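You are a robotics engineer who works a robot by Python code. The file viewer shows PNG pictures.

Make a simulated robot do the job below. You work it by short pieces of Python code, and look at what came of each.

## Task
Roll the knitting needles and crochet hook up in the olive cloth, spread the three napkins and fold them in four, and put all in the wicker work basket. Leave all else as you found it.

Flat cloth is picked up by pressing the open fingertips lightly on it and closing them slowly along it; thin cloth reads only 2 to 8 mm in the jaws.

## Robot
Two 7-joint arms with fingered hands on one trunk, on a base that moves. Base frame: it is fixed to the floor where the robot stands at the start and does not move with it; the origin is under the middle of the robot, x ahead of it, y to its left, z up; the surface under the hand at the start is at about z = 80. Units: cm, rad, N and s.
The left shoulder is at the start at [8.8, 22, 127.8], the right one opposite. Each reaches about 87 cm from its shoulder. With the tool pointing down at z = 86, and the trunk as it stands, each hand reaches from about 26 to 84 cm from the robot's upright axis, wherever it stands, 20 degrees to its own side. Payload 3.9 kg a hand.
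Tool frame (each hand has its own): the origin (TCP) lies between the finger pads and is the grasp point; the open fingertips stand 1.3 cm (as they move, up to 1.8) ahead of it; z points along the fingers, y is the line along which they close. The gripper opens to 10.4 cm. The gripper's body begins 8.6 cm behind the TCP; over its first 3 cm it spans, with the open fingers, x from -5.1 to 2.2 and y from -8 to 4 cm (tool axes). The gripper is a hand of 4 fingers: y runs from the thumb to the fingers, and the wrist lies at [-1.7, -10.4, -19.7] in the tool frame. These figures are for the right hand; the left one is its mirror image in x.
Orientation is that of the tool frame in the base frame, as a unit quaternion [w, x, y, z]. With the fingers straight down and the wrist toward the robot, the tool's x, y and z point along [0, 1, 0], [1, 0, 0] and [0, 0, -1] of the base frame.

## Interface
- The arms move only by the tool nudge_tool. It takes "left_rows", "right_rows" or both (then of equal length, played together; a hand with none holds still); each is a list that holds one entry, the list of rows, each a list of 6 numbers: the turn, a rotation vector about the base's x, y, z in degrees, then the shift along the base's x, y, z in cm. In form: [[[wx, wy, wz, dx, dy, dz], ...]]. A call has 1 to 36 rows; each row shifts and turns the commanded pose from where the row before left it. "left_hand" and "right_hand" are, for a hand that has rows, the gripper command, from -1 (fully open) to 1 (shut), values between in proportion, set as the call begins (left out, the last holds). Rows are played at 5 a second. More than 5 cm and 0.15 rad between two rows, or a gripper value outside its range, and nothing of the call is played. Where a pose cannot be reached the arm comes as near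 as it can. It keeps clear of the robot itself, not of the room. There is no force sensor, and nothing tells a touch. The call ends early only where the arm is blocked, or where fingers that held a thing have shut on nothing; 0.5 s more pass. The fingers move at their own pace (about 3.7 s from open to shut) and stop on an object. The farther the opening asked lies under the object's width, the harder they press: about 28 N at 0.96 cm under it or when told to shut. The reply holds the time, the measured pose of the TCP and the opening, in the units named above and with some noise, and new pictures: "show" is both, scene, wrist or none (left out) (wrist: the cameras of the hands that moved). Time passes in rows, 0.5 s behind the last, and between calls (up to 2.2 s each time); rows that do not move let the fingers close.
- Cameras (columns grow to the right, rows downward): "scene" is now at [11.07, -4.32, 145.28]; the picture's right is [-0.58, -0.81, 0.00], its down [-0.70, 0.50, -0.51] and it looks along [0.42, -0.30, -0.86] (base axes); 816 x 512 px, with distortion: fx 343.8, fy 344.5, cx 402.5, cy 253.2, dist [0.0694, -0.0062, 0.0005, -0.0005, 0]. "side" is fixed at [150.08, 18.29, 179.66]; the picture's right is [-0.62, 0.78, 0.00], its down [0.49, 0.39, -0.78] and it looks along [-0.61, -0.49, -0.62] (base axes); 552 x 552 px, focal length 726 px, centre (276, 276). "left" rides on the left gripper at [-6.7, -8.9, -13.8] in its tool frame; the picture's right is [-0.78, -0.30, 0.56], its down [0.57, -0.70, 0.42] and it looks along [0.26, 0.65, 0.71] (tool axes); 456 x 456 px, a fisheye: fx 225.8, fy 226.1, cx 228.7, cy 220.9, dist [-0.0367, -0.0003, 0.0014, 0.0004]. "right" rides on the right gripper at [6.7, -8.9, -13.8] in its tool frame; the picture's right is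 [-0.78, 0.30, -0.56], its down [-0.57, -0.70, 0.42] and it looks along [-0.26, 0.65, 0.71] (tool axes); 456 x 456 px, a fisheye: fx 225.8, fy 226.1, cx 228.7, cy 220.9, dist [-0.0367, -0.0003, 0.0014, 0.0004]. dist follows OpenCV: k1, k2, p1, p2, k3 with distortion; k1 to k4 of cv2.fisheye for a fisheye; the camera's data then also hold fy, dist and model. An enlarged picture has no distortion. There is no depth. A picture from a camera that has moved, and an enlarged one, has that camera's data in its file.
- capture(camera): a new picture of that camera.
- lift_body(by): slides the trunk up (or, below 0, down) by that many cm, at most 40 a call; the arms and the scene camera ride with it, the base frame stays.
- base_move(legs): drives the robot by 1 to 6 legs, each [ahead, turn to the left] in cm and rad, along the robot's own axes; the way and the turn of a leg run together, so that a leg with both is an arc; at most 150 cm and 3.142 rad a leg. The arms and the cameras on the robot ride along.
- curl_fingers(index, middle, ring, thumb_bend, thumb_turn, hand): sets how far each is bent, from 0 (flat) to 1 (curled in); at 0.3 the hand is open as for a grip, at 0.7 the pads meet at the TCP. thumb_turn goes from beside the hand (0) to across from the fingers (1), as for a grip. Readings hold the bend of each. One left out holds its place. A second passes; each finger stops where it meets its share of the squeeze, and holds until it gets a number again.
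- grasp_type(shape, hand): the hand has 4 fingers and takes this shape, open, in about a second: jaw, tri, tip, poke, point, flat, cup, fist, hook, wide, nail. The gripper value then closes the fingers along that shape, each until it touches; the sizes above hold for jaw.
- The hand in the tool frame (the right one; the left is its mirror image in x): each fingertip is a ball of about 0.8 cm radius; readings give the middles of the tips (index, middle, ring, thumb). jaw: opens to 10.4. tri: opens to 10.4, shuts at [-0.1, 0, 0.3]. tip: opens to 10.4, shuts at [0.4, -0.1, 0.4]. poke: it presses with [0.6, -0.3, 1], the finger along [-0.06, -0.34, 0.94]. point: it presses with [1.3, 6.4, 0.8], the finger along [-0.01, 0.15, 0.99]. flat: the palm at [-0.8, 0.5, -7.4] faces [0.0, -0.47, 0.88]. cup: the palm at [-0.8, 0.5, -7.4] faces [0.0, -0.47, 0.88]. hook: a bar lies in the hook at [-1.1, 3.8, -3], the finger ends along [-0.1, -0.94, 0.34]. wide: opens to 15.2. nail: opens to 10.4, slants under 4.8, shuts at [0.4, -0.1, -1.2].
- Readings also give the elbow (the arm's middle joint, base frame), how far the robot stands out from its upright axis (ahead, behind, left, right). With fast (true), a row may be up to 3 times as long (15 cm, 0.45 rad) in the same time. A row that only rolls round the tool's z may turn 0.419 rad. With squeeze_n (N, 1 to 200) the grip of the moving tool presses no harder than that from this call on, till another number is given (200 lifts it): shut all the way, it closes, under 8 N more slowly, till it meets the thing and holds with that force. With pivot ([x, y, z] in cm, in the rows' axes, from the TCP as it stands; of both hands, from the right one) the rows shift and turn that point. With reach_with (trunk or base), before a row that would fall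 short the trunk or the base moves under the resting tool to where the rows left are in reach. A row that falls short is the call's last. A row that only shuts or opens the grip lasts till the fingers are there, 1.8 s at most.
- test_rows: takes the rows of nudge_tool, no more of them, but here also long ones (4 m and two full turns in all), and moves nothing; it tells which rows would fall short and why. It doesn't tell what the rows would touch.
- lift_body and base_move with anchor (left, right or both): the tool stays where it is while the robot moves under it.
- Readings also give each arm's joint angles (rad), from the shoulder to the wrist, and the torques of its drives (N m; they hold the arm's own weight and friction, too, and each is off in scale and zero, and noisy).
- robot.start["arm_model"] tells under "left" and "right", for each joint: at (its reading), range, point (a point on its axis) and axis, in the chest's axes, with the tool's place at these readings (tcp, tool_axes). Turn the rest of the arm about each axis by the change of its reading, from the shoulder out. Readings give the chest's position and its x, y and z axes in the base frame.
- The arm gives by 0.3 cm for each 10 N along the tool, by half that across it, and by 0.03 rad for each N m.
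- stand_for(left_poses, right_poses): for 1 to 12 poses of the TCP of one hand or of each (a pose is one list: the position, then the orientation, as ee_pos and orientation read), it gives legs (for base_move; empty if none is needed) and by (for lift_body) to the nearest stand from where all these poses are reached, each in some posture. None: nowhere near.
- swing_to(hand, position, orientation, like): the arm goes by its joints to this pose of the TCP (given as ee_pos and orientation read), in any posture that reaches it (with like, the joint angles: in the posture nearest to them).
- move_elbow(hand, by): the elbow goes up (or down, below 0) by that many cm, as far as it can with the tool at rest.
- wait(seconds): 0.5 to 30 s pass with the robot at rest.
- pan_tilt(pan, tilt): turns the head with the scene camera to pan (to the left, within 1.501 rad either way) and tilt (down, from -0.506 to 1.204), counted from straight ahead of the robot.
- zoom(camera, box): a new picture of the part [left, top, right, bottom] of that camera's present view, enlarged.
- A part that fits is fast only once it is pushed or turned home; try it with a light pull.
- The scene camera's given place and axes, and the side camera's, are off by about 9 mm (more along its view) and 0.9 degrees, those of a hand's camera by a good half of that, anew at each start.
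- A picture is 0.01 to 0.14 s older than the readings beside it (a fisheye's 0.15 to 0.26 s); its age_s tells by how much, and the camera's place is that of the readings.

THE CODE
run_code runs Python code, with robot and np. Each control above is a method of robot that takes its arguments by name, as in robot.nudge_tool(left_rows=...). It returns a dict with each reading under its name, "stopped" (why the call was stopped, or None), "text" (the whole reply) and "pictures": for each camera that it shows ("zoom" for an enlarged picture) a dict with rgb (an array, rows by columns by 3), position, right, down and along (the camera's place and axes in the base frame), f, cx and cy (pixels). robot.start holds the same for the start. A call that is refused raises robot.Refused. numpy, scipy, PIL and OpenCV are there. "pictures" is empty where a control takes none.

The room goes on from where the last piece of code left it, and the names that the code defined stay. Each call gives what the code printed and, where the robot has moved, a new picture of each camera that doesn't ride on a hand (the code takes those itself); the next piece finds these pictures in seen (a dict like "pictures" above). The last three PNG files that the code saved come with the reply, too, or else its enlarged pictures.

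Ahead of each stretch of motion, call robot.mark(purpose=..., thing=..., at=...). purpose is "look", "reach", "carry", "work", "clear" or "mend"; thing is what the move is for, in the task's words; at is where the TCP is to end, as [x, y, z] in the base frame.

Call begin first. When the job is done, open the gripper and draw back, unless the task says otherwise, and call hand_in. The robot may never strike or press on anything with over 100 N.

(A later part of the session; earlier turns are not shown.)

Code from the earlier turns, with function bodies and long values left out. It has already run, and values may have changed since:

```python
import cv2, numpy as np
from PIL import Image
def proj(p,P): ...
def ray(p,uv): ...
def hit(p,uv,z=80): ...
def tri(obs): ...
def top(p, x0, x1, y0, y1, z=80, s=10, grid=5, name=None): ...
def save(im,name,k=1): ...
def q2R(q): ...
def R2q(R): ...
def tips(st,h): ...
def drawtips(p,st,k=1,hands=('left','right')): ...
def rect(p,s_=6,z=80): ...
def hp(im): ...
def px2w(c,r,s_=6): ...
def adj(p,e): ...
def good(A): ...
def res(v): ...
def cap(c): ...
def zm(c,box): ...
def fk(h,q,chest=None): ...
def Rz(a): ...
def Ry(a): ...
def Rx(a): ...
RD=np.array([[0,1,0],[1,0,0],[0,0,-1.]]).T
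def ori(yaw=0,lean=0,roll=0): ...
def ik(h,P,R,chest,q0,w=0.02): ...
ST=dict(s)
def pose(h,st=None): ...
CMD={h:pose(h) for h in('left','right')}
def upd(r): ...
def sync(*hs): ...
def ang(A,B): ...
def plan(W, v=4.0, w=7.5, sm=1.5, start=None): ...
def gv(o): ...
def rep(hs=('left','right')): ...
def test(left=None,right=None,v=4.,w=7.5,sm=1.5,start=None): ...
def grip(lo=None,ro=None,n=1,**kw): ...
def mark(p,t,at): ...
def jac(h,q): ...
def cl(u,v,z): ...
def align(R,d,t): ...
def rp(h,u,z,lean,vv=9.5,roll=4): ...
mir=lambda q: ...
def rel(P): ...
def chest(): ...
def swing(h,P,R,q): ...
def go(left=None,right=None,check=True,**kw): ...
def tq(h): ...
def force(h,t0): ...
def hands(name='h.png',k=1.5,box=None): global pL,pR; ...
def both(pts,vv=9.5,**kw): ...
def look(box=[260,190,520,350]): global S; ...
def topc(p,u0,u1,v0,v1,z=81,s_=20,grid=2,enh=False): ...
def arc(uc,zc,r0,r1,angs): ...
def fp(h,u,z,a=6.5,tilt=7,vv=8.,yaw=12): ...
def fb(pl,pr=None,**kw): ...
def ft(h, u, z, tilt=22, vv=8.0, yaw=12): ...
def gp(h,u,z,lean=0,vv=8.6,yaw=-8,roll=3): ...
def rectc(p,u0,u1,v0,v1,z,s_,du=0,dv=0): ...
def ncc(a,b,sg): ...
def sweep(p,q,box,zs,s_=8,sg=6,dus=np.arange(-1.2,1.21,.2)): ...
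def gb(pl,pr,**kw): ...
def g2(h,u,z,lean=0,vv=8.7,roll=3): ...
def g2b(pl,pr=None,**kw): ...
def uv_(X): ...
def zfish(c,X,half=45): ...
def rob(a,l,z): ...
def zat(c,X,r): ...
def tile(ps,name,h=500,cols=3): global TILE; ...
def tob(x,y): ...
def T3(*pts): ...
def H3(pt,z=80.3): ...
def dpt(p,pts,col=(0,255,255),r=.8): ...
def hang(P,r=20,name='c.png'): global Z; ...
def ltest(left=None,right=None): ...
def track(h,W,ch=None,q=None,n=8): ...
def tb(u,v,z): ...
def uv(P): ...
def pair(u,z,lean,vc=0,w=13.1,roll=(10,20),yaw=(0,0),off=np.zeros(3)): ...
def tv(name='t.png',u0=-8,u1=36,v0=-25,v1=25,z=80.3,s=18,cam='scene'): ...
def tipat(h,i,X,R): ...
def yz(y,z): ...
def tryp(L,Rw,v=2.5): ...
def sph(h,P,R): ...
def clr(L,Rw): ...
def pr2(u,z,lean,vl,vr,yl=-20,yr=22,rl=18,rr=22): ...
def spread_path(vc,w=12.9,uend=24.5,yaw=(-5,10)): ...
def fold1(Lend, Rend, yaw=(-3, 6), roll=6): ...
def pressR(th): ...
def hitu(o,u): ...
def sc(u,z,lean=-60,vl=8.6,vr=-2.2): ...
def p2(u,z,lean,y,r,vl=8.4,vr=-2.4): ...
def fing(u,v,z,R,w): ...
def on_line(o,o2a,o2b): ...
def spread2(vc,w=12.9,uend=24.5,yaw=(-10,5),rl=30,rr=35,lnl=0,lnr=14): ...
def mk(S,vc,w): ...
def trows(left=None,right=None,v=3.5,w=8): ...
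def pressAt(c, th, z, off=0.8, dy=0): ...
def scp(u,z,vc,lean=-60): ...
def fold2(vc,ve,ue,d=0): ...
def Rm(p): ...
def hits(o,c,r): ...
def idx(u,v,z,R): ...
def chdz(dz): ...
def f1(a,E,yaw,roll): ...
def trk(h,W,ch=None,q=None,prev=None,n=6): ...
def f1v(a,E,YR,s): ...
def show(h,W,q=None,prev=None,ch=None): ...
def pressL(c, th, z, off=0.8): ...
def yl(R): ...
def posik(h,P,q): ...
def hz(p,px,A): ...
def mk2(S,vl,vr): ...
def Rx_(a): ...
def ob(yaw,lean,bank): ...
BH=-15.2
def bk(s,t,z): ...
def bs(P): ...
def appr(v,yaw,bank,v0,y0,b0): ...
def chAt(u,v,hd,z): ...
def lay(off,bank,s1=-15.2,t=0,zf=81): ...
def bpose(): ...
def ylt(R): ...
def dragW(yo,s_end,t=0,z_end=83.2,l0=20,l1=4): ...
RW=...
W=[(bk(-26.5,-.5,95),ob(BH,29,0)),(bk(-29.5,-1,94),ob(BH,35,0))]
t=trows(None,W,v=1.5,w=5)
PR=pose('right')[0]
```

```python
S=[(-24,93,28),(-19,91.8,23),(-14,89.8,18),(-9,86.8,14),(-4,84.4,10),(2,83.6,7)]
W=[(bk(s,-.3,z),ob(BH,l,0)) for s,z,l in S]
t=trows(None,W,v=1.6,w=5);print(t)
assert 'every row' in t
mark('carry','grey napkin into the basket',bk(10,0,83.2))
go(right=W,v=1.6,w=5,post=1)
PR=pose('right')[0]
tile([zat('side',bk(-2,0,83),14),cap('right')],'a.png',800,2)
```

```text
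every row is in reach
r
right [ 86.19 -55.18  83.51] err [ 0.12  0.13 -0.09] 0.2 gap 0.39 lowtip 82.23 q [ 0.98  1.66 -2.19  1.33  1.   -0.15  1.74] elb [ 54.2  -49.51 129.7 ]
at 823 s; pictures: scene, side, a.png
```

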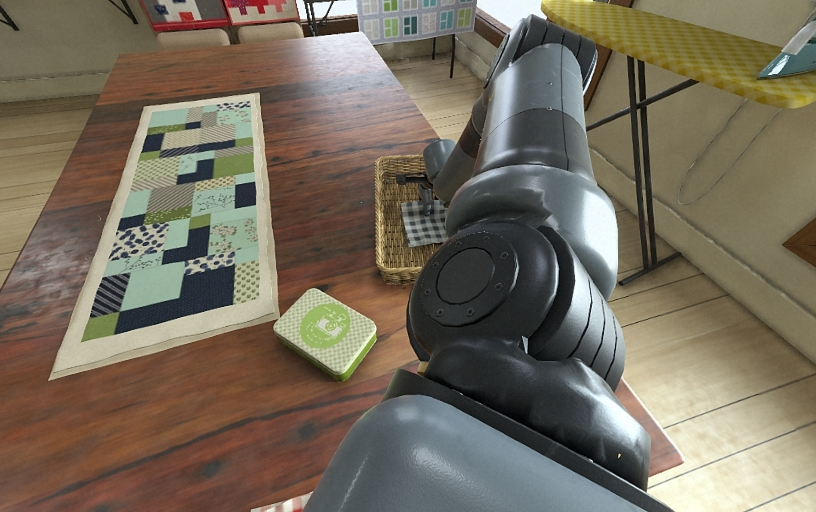

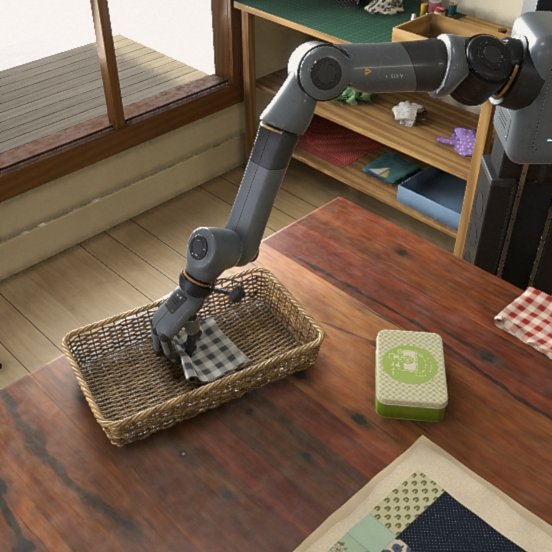

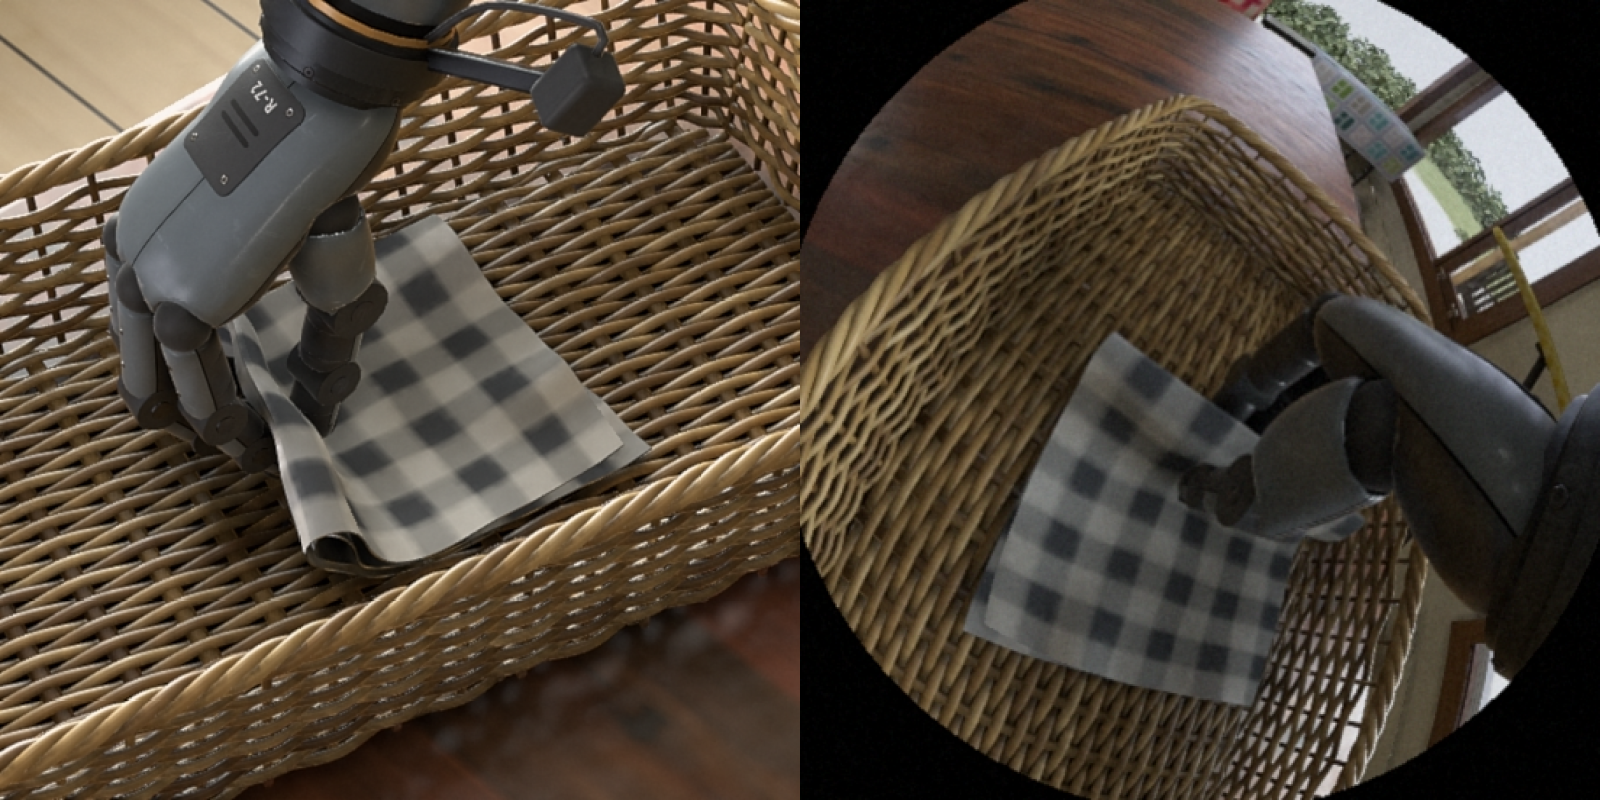

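```python
def bv(cam,z=81,s=20,box=(-24,24,-15,15),zoomed=True):
    s0,s1,t0,t1=box
    p=zat(cam,bk((s0+s1)/2,(t0+t1)/2,z),max(s1-s0,t1-t0)*.5) if zoomed else cap(cam)
    ss=s1-(np.arange(int((s1-s0)*s))+.5)/s;ts=t1-(np.arange(int((t1-t0)*s))+.5)/s
    Sg,Tg=np.meshgrid(ss,ts,indexing='ij');o=bk(0,0,z);es=bk(1,0,z)-o;et=bk(0,1,z)-o
    X=o+Sg[...,None]*es+Tg[...,None]*et
    m=proj(p,X).astype(np.float32);im=cv2.remap(np.ascontiguousarray(p['rgb']),m[...,0],m[...,1],cv2.INTER_CUBIC);ov=im.copy()
    for a in range(int(np.ceil(s0/5))*5,int(s1)+1,5): r=int((s1-a)*s);cv2.line(ov,(0,r),(im.shape[1],r),(0,255,255),1)
    for a in range(int(np.ceil(t0/5))*5,int(t1)+1,5): r=int((t1-a)*s);cv2.line(ov,(r,0),(r,im.shape[0]),(0,255,255),1)
    im=cv2.addWeighted(im,.7,ov,.3,0)
    for a in range(int(np.ceil(s0/5))*5,int(s1)+1,5): cv2.putText(im,str(a),(1,int((s1-a)*s)+4),0,.45,(255,255,0),1,cv2.LINE_AA)
    for a in range(int(np.ceil(t0/5))*5,int(t1)+1,5): cv2.putText(im,str(a),(int((t1-a)*s)-10,12),0,.45,(255,255,0),1,cv2.LINE_AA)
    return im
Image.fromarray(np.hstack([bv('right',zoomed=False),bv('side'),bv('scene')])).save('t.png')
```

```text
at 823 s; pictures: t.png
```

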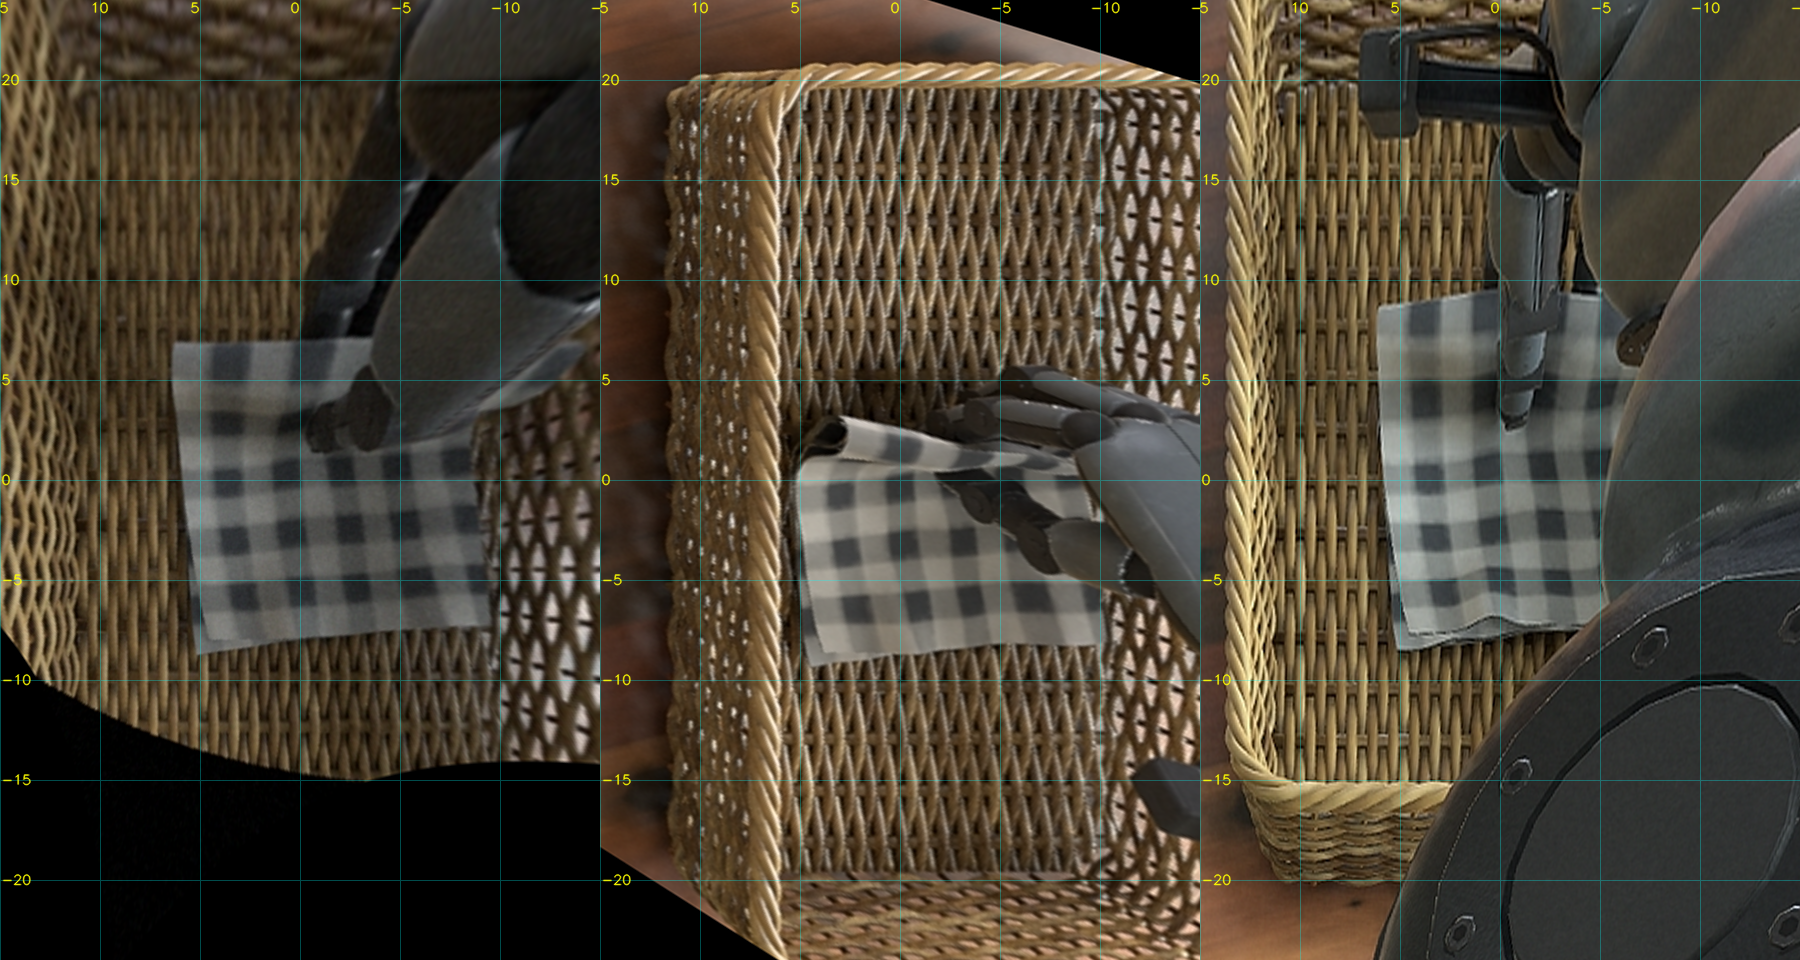

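```python
W=[(bk(6,1.4,83.3),ob(BH,4,0)),(bk(9.8,2,83.0),ob(BH,2,0))]
W2=[(bk(11.8,2,84),ob(BH,-2,0)),(bk(12.6,2,87.5),ob(BH,-4,0)),(bk(10,2,95),ob(BH,-6,0))]
show('right',W+W2);print(trows(None,W+W2,v=1.3,w=5))
```

```text
[ 1.    1.51 -2.26  1.15  1.18 -0.11  1.66] q6min 0.11 e 0.0
[ 0.87  1.37 -2.02  0.86  1.8  -0.21  0.98] q6min 0.07 e 0.03
[ 0.88  1.33 -2.1   0.8   1.75 -0.15  1.09] q6min 0.15 e 0.0
[ 1.01  1.42 -2.27  0.92  1.42 -0.09  1.46] q6min 0.09 e 0.02
[ 1.09  1.77 -2.07  1.31  0.91 -0.28  1.67] q6min 0.13 e 0.02
every row is in reach
r
at 823 s; pictures: scene, side
```

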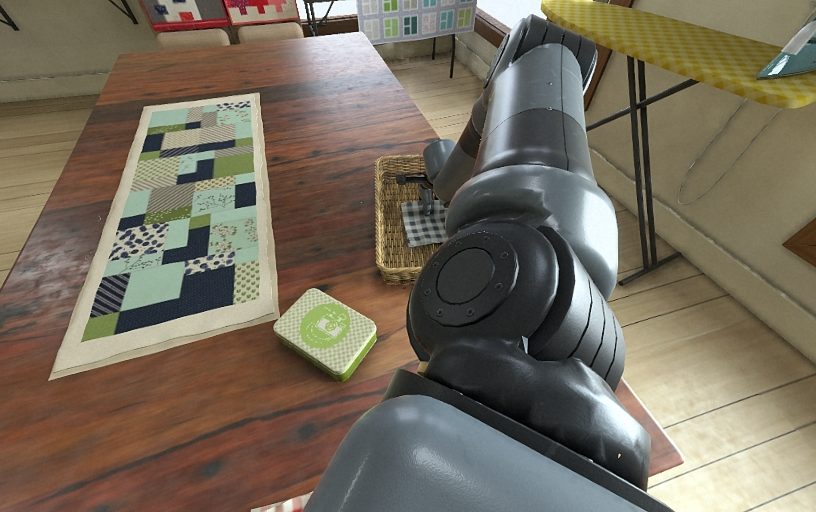

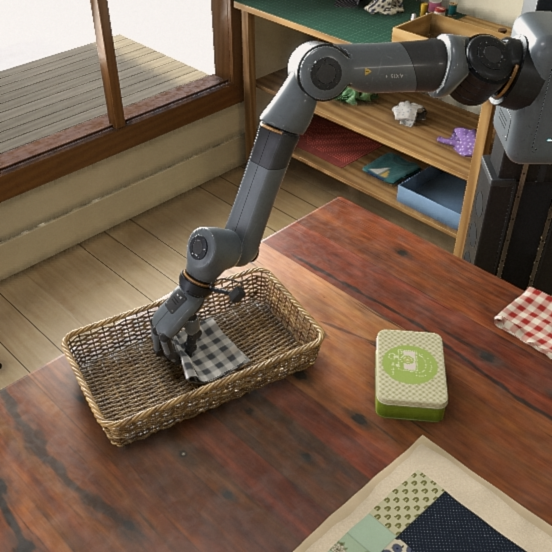

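```python
go(right=W,v=1.4,w=5,quiet=True)
mark('clear','grey napkin',W2[-1][0])
go(right=W2,ro=3.6,v=[.7,1.2,2.2],w=5,pre=5,post=1)
tile([zat('side',bk(6,0,83),14),cap('right')],'a.png',700,2)
Image.fromarray(np.hstack([bv('right',zoomed=False),bv('side'),bv('scene')])).save('t.png')
```

```text
right [ 94.45 -56.    94.87] err [ 0.1   0.15 -0.13] 0.2 gap 3.54 lowtip 93.49 q [ 0.99  1.77 -1.94  1.31  0.93 -0.3   1.64] elb [ 52.6  -50.81 132.21]
at 830 s; pictures: scene, side, a.png, t.png
```

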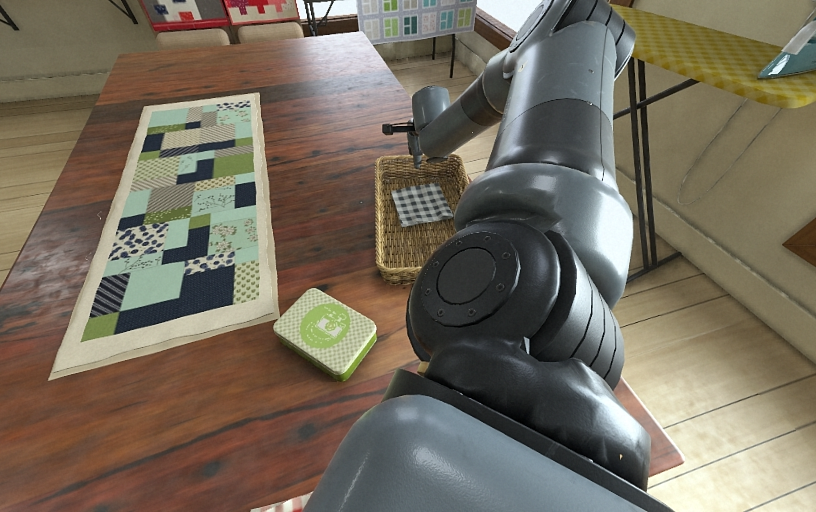

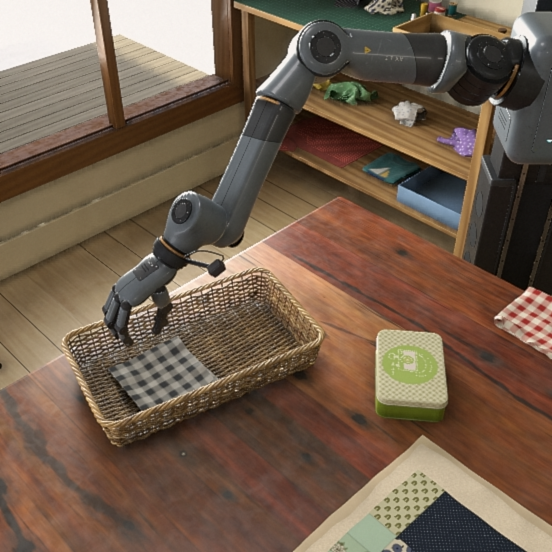

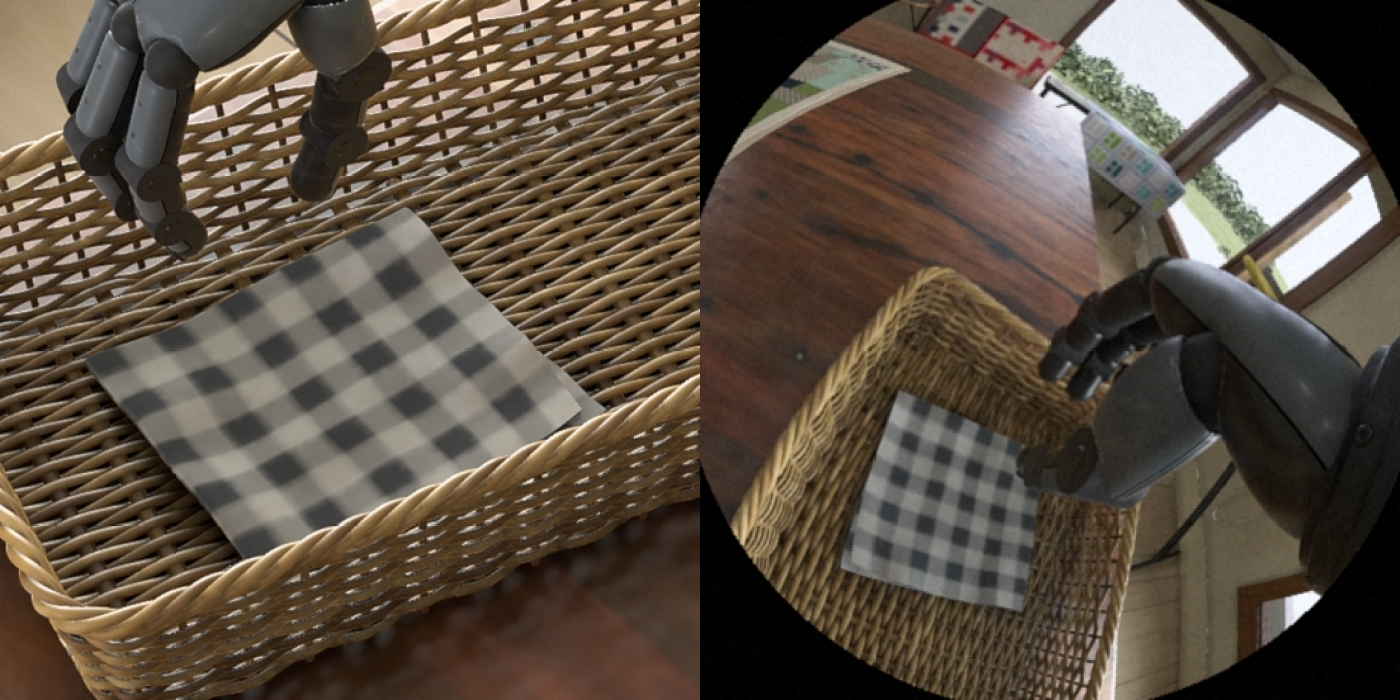

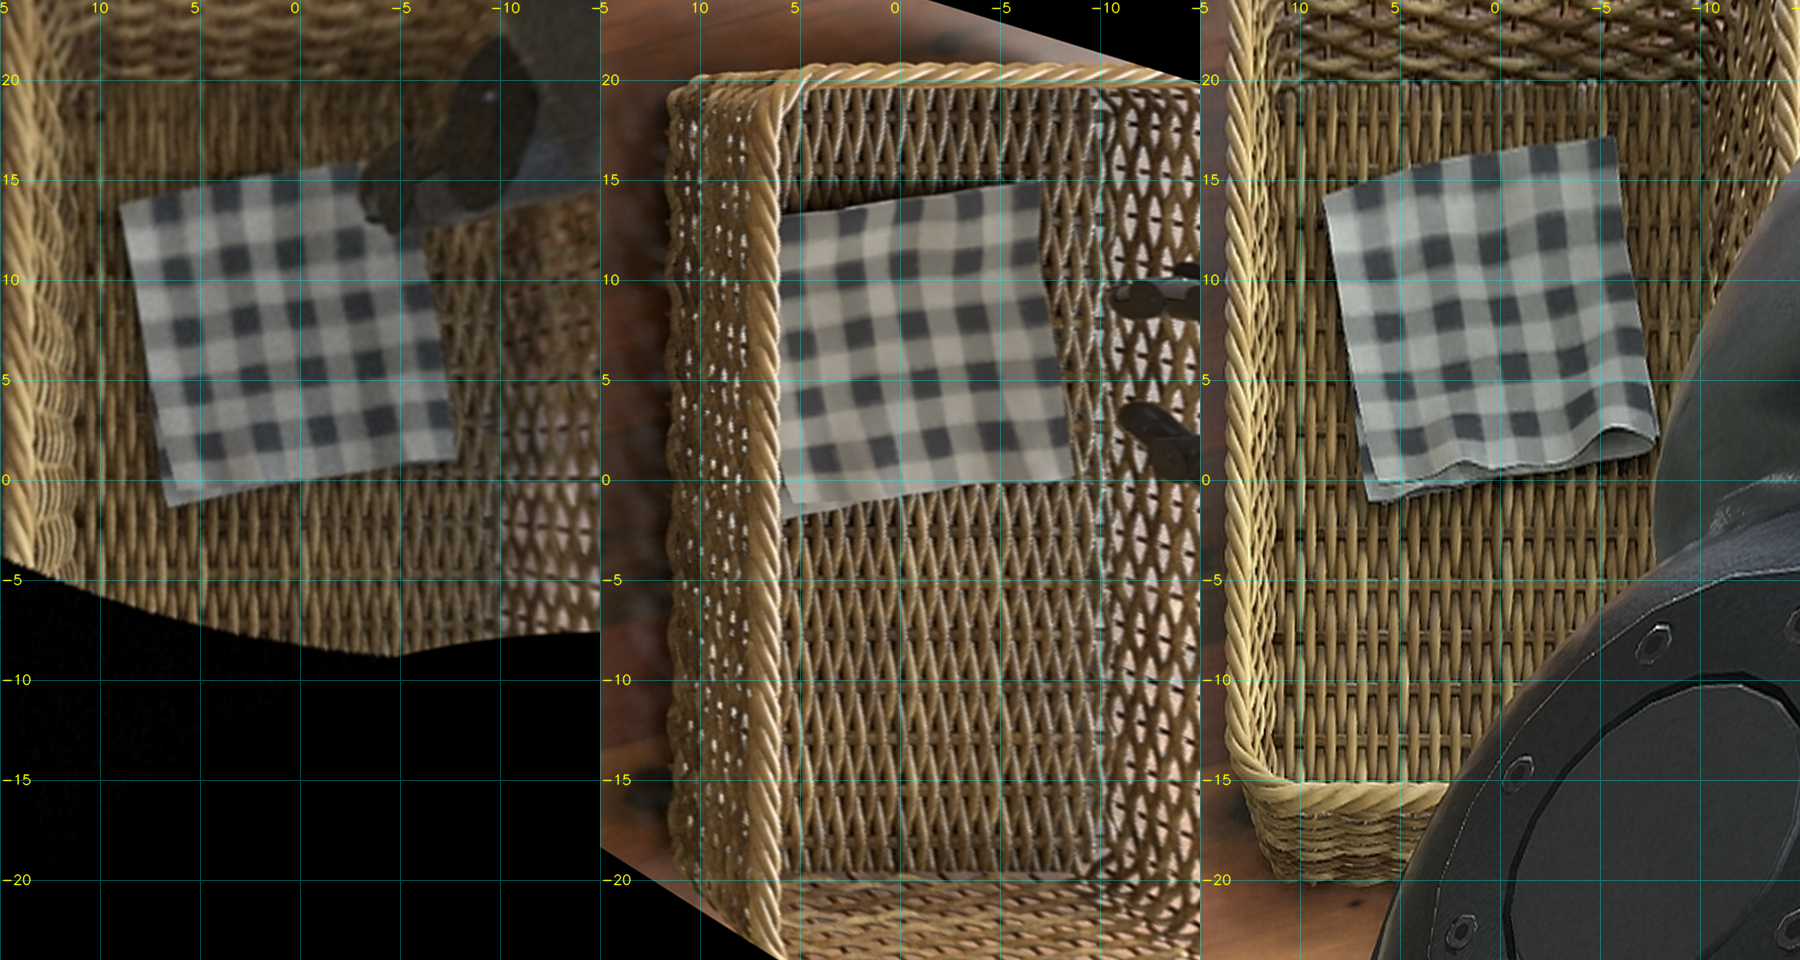

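```python
def rb(x,y,z):
    b=ST['robot x, y, heading'];return np.array([b[0],b[1],0])+Rz(np.degrees(b[2]))@[x,y,z]
def orr(yaw,lean,bank=0): return Rz(np.degrees(ST['robot x, y, heading'][2])+yaw)@Rx(bank)@Ry(lean)@RD
def inrb(P):
    b=ST['robot x, y, heading'];return Rz(-np.degrees(b[2]))@(np.array(P)-[b[0],b[1],0])
def future(P,R,hd,uvb=None):
    # pose to take now so that after the base stands at (uvb, table heading hd) it is (P,R)
    b=ST['robot x, y, heading'];B0=np.array([b[0],b[1],0]);B1=B0 if uvb is None else tb(uvb[0],uvb[1],0)
    Q=Rz(np.degrees(b[2]-(hd-np.radians(6.6))));return B0+Q@(np.array(P)-B1),Q@R
HD=-.8
Pl,Rl=future(bk(-30,.5,100),ob(BH,30,0),HD);print(inrb(Pl),inrb(CMD['left'][0]),inrb(CMD['right'][0]))
LW=[(CMD['left'][0]*.65+Pl*.35+[0,0,1],orr(6,-22,0)),(CMD['left'][0]*.3+Pl*.7+[0,0,1],orr(18,6,0)),(Pl,Rl)]
RW=[(rb(49,-64,100),orr(-30,-6,5)),(rb(52,-44,103),orr(10,-5,8)),(rb(50,-27,103),orr(45,-3,6))]
show('left',LW);show('right',RW);print(clr(LW,RW));print(trows(LW,RW,v=4.3,w=8))
ch=chAt(*bpose()[:2],np.degrees(HD),126.7)
q=trk('left',LW)[0][-1]
S=[(-30,94,33),(-24,93,28),(-19,91.8,23),(-14,89.8,18),(-9.5,86.8,14),(-5.5,83.2,8),(-3,85,2),(-4,95,0)]
show('left',[(bk(s,.5,z),ob(BH,l,0)) for s,z,l in S],q,(bk(-30,.5,100),ob(BH,30,0)),ch)
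```

```text
[ 46.63  20.98 100.  ] [ 49.82  24.84 100.09] [ 42.46 -80.39  95.  ]
[-0.28  0.01 -0.25  2.41 -0.28 -1.15  0.22] q6min 0.39 e 0.0
[ 0.13 -0.1  -0.15  2.23 -0.34 -1.86  0.32] q6min 1.28 e 0.0
[ 0.34 -0.38  0.14  1.98 -0.56 -1.99  0.27] q6min 1.93 e 2.85
[ 1.09  1.99 -1.81  1.77  0.88 -0.23  1.31] q6min 0.23 e 0.01
[ 1.25  1.97 -1.64  2.04  1.82 -0.38  0.08] q6min 0.22 e 0.01
[ 1.34  1.79 -1.56  2.19  1.99 -0.55 -0.32] q6min 0.4 e 0.0
[64.7, 49.4, 38.4]
every row is in reach

[ 0.34 -0.38  0.22  1.85 -0.5  -1.99  0.29] q6min 1.99 e 2.41
[ 0.44 -0.28  0.29  1.7  -0.43 -1.88  0.31] q6min 1.88 e 0.0
[ 0.5  -0.2   0.32  1.57 -0.39 -1.74  0.33] q6min 1.74 e 0.0
[ 0.55 -0.12  0.33  1.41 -0.36 -1.57  0.36] q6min 1.57 e 0.0
[ 0.6  -0.04  0.34  1.21 -0.33 -1.38  0.4 ] q6min 1.38 e 0.0
[ 0.63  0.02  0.32  1.   -0.33 -1.14  0.47] q6min 1.14 e 0.0
[ 0.64  0.04  0.31  1.   -0.37 -1.06  0.5 ] q6min 1.06 e 0.0
[ 0.64  0.    0.31  1.29 -0.38 -1.3   0.41] q6min 1.1 e 0.0
at 830 s; pictures: scene, side
```

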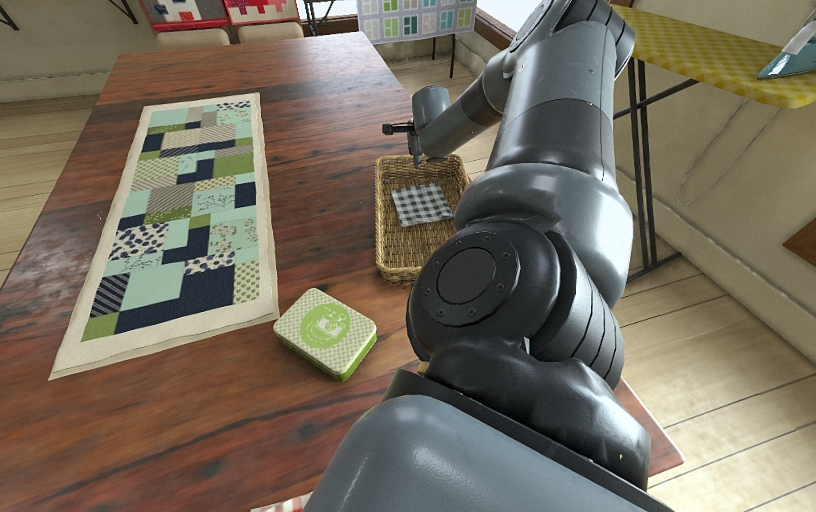

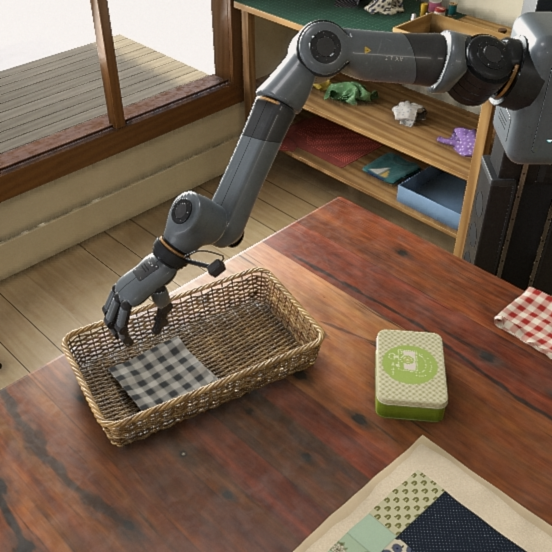

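```python
Pl,Rl=future(bk(-30,.5,99),ob(BH,16,0),HD)
LW=[(CMD['left'][0]*.65+Pl*.35+[0,0,.5],orr(6,-27,0)),(CMD['left'][0]*.3+Pl*.7+[0,0,.5],orr(18,-4,0)),(Pl,Rl)]
show('left',LW);t=trows(LW,RW,v=4.3,w=8);print(t);assert 'every row' in t
mark('carry','teal napkin to the basket',bk(-30,.5,99))
go(LW,RW,v=4.3,w=8)
r=upd(robot.base_move(legs=[[0,float(HD-bpose()[2])]]));print(r['stopped'],bpose())
sync('left','right');rep();print(bs(pose('left')[0]),ylt(pose('left')[1]))
r=upd(robot.pan_tilt(pan=0.3,tilt=0.9))
PL=pose('left')[0]
tile([zat('side',PL+[0,0,-4],12),cap('left'),zat('right',PL+[0,0,-4],12)],'a.png',620,3)
```

```text
[-0.37 -0.04 -0.27  2.4  -0.32 -0.95  0.2 ] q6min 0.36 e 0.0
[-0.06 -0.19 -0.23  2.28 -0.48 -1.58  0.28] q6min 1.07 e 0.0
[ 0.2  -0.28 -0.06  2.09 -0.52 -1.95  0.39] q6min 1.65 e 0.0
every row is in reach

left [35.83 26.61 98.95] err [ 0.17  0.   -0.05] 0.4 gap 0.99 lowtip 97.4 q [ 0.18 -0.08 -0.15  2.12 -0.32 -2.01  0.56] elb [11.89  5.89 98.9 ]
right [ 67.8   -9.13 102.9 ] err [ 0.14  0.17 -0.1 ] 0.2 gap 3.54 lowtip 101.66 q [ 1.35  1.77 -1.57  2.18  1.98 -0.55 -0.31] elb [ 53.48 -48.89 135.5 ]
None [-12.53 -12.1   -0.79]
left [ 57.14 -42.53  98.92] err [0. 0. 0.] 0.0 gap 0.99 lowtip 97.37 q [ 0.18 -0.1  -0.14  2.12 -0.34 -2.01  0.55] elb [ 35.81 -19.11  99.01]
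right [ 21.43 -74.69 102.9 ] err [0. 0. 0.] 0.0 gap 3.54 lowtip 101.65 q [ 1.34  1.78 -1.57  2.18  1.98 -0.55 -0.31] elb [-18.42 -60.49 135.39]
[-29.6    0.83  98.92] [-15.4  16.    0. ]
at 841 s; pictures: scene, side, a.png
```

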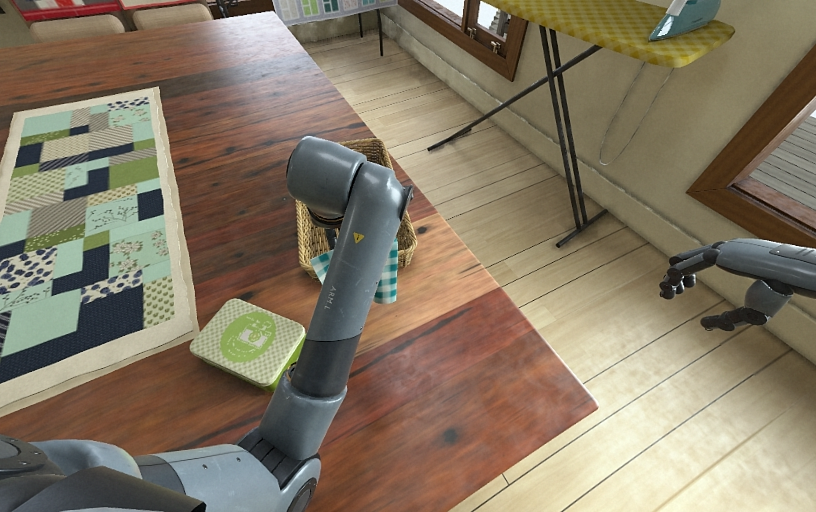

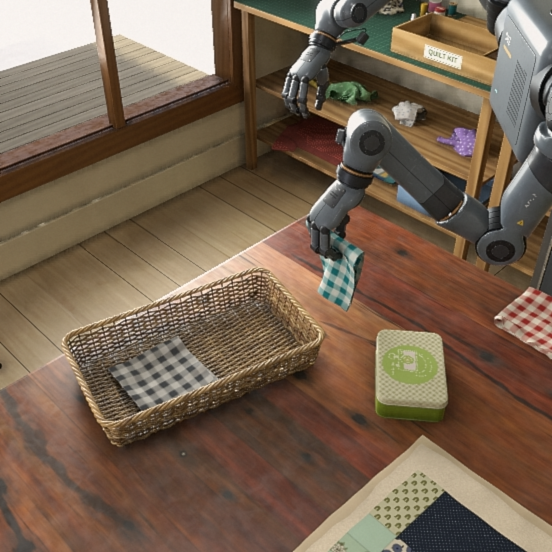

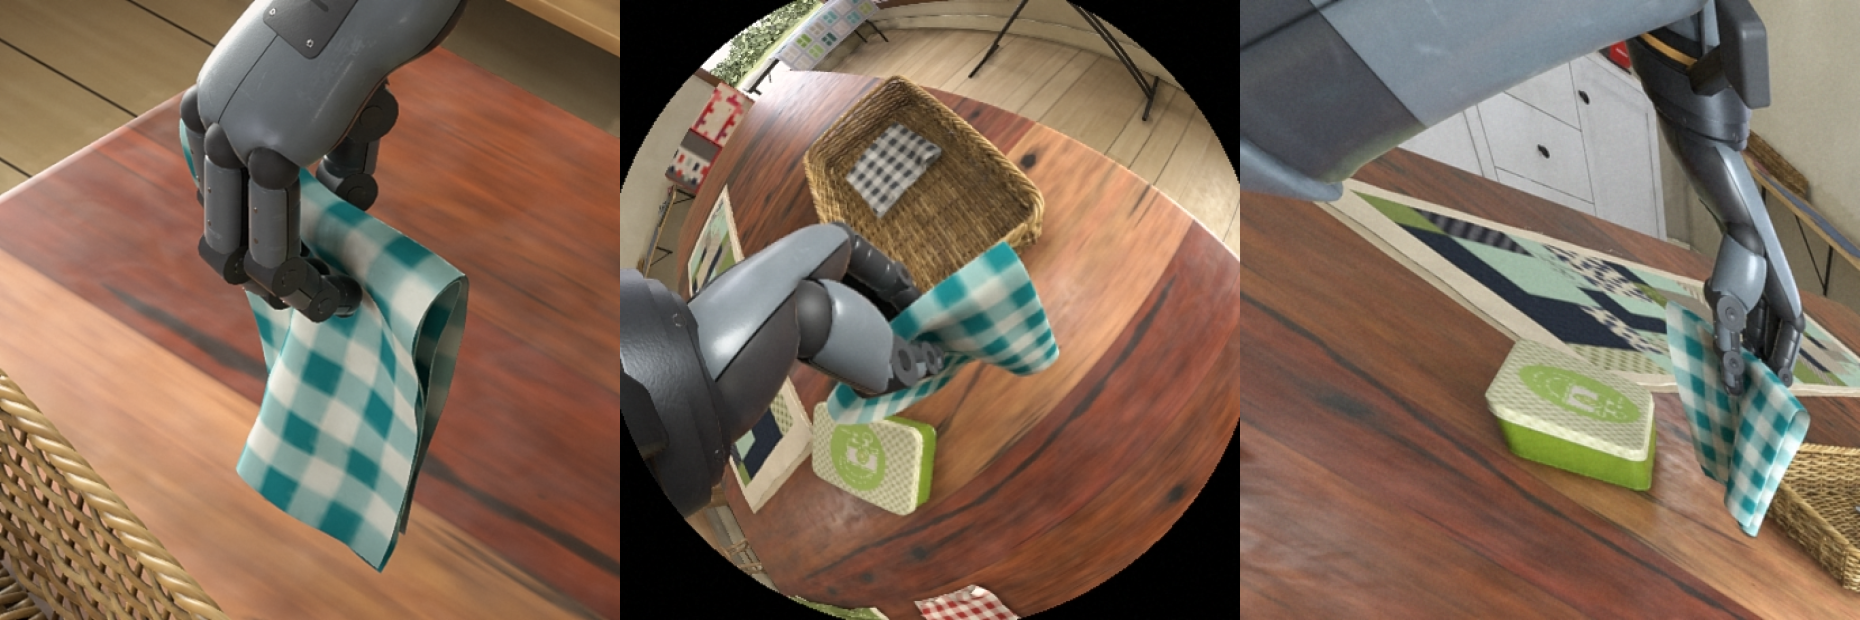

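```python
S=[(-28.5,93.6,17),(-24,92.6,18),(-19,91.5,18),(-14.5,89.5,16),(-10.5,86.6,13),(-7.8,84.2,10),(-6.3,83.1,8)]
W=[(bk(s,.7,z),ob(BH,l,0)) for s,z,l in S]
show('left',W);t=trows(W,None,v=1.6,w=5);print(t)
assert 'every row' in t
mark('carry','teal napkin into the basket',W[-1][0])
go(left=W,v=[2,1.6,1.6,1.6,1.5,1.3,1],w=5,post=2)
tile([zat('side',bk(-8,0,83),14),cap('left')],'a.png',700,2)
Image.fromarray(np.hstack([bv('left',zoomed=False),bv('side'),bv('scene')])).save('t.png')
```

```text
[ 0.11 -0.09 -0.14  2.02 -0.31 -1.85  0.57] q6min 1.85 e 0.0
[ 0.23 -0.04 -0.04  1.87 -0.23 -1.81  0.55] q6min 1.81 e 0.0
[ 0.35  0.02  0.03  1.69 -0.16 -1.74  0.54] q6min 1.74 e 0.0
[ 0.42  0.07  0.06  1.51 -0.13 -1.6   0.55] q6min 1.6 e 0.0
[ 0.47  0.12  0.06  1.32 -0.11 -1.43  0.57] q6min 1.43 e 0.0
[ 0.51  0.15  0.05  1.17 -0.12 -1.28  0.6 ] q6min 1.28 e 0.0
[ 0.54  0.16  0.04  1.09 -0.13 -1.19  0.62] q6min 1.19 e 0.0
every row is in reach

left [ 78.74 -51.27  83.15] err [0.01 0.03 0.05] 0.4 gap 0.99 lowtip 81.82 q [ 0.51  0.32 -0.18  1.13  0.07 -1.21  0.76] elb [ 50.   -20.2  104.31]
at 846 s; pictures: scene, side, a.png, t.png
```

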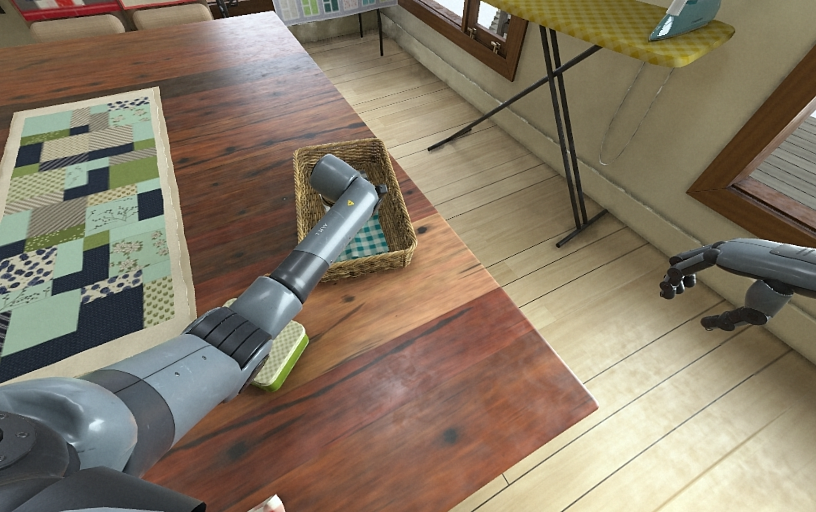

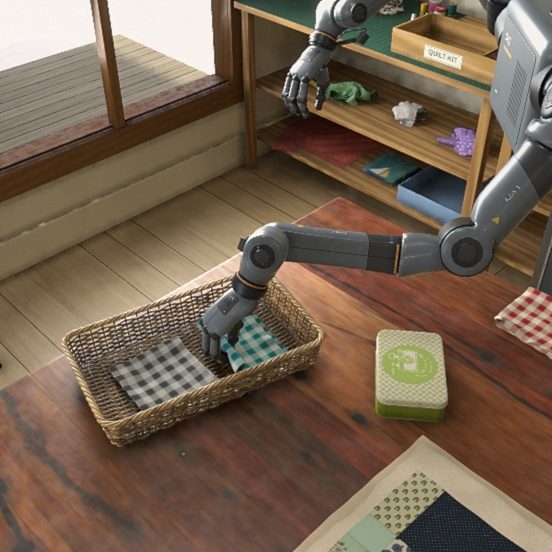

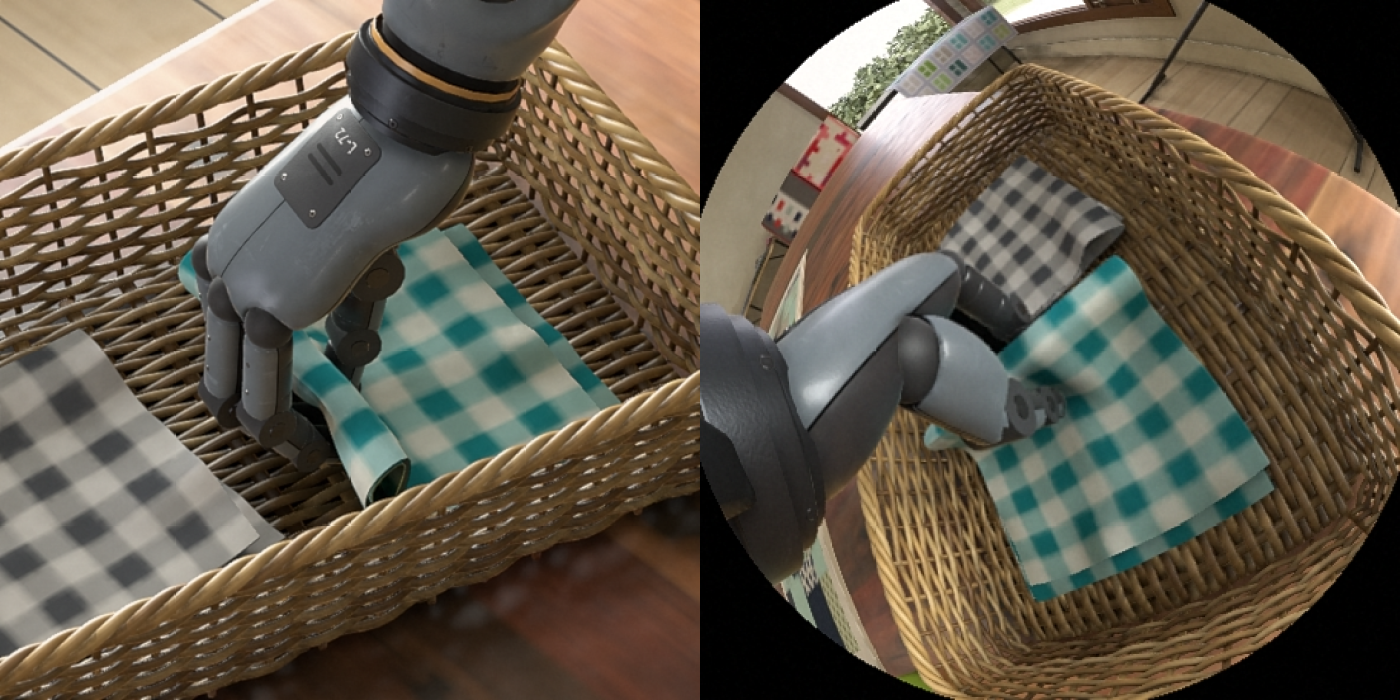

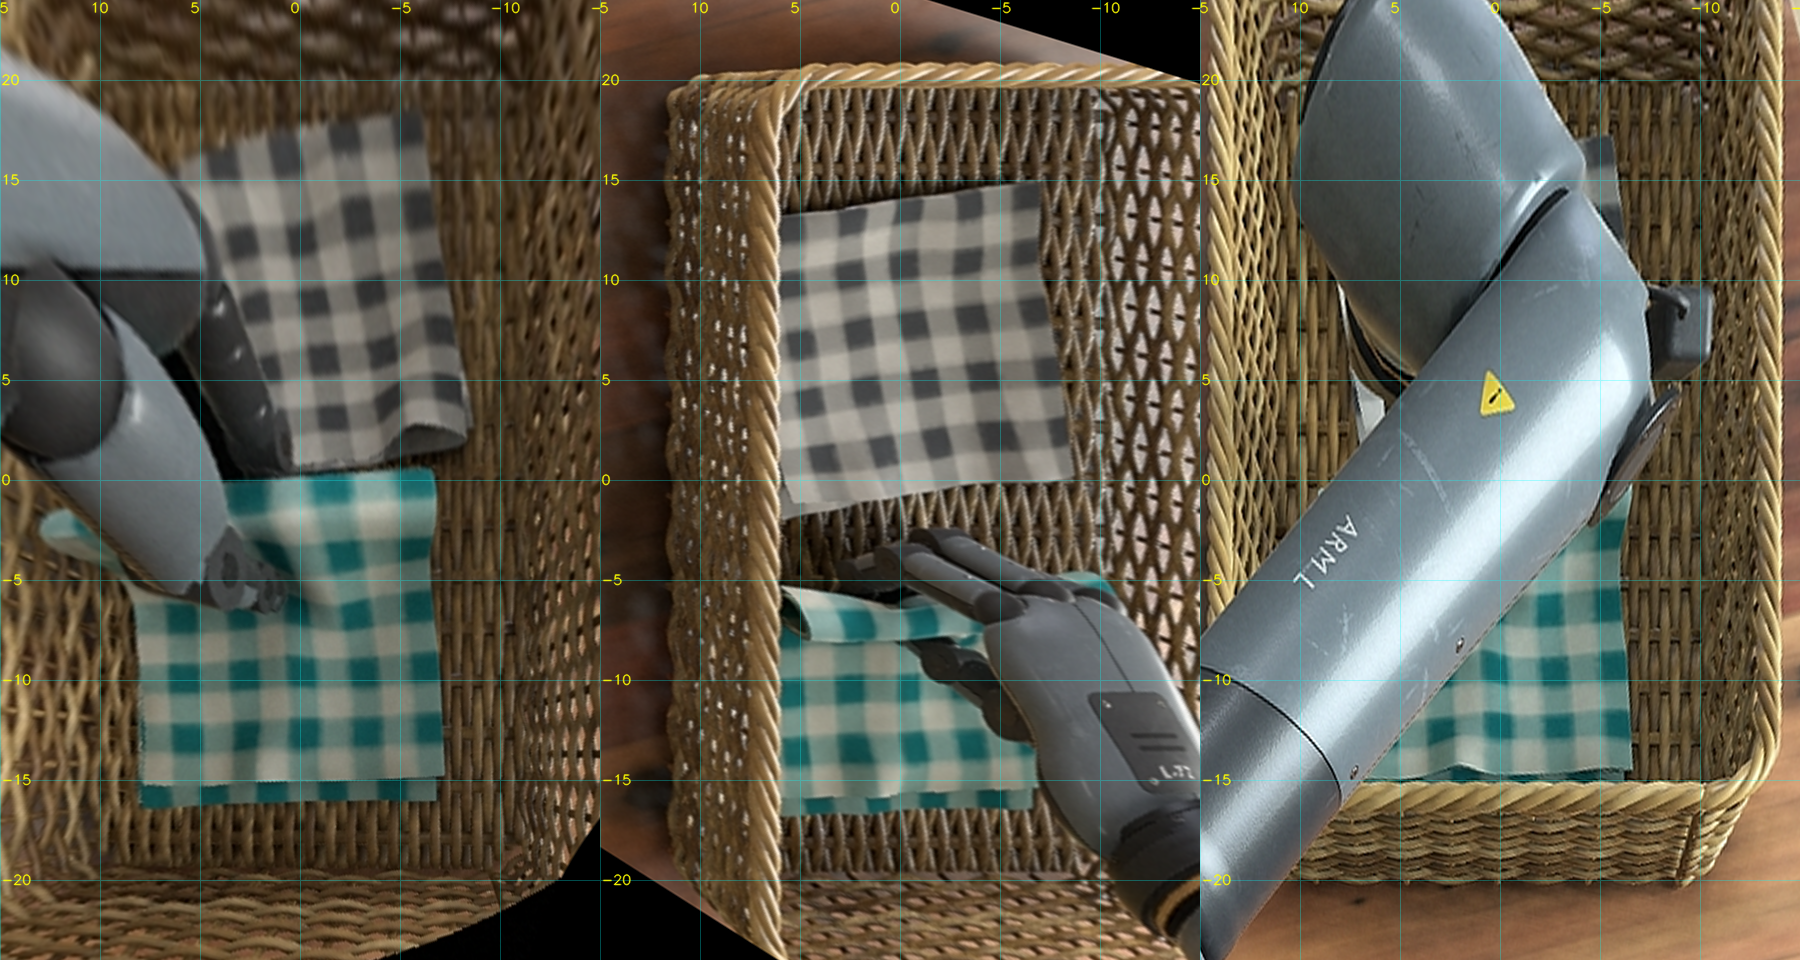

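```python
W2=[(bk(-4.4,.7,84.4),ob(BH,4,0)),(bk(-3.6,.7,87.8),ob(BH,2,0)),(bk(-7,1.5,96),ob(BH,-2,0))]
mark('clear','teal napkin',W2[-1][0])
go(left=W2,lo=3.6,v=[.7,1.2,2.4],w=5,pre=5,post=1)
tile([zat('side',bk(-2,0,83),17),cap('left')],'a.png',700,2)
b=ST['robot x, y, heading'];Bc=np.array([b[0],b[1],0]);Rb=Rz(np.degrees(b[2]))
tile([cap('right'),zat('right',Bc+[0,0,70],35)],'b.png',700,2)
```

```text
left [ 78.41 -50.19  96.  ] err [0.03 0.11 0.  ] 0.2 gap 3.42 lowtip 94.78 q [ 0.44  0.38 -0.15  1.56 -0.02 -1.42  0.76] elb [ 50.4  -17.31 103.71]
at 851 s; pictures: scene, side, a.png, b.png
```

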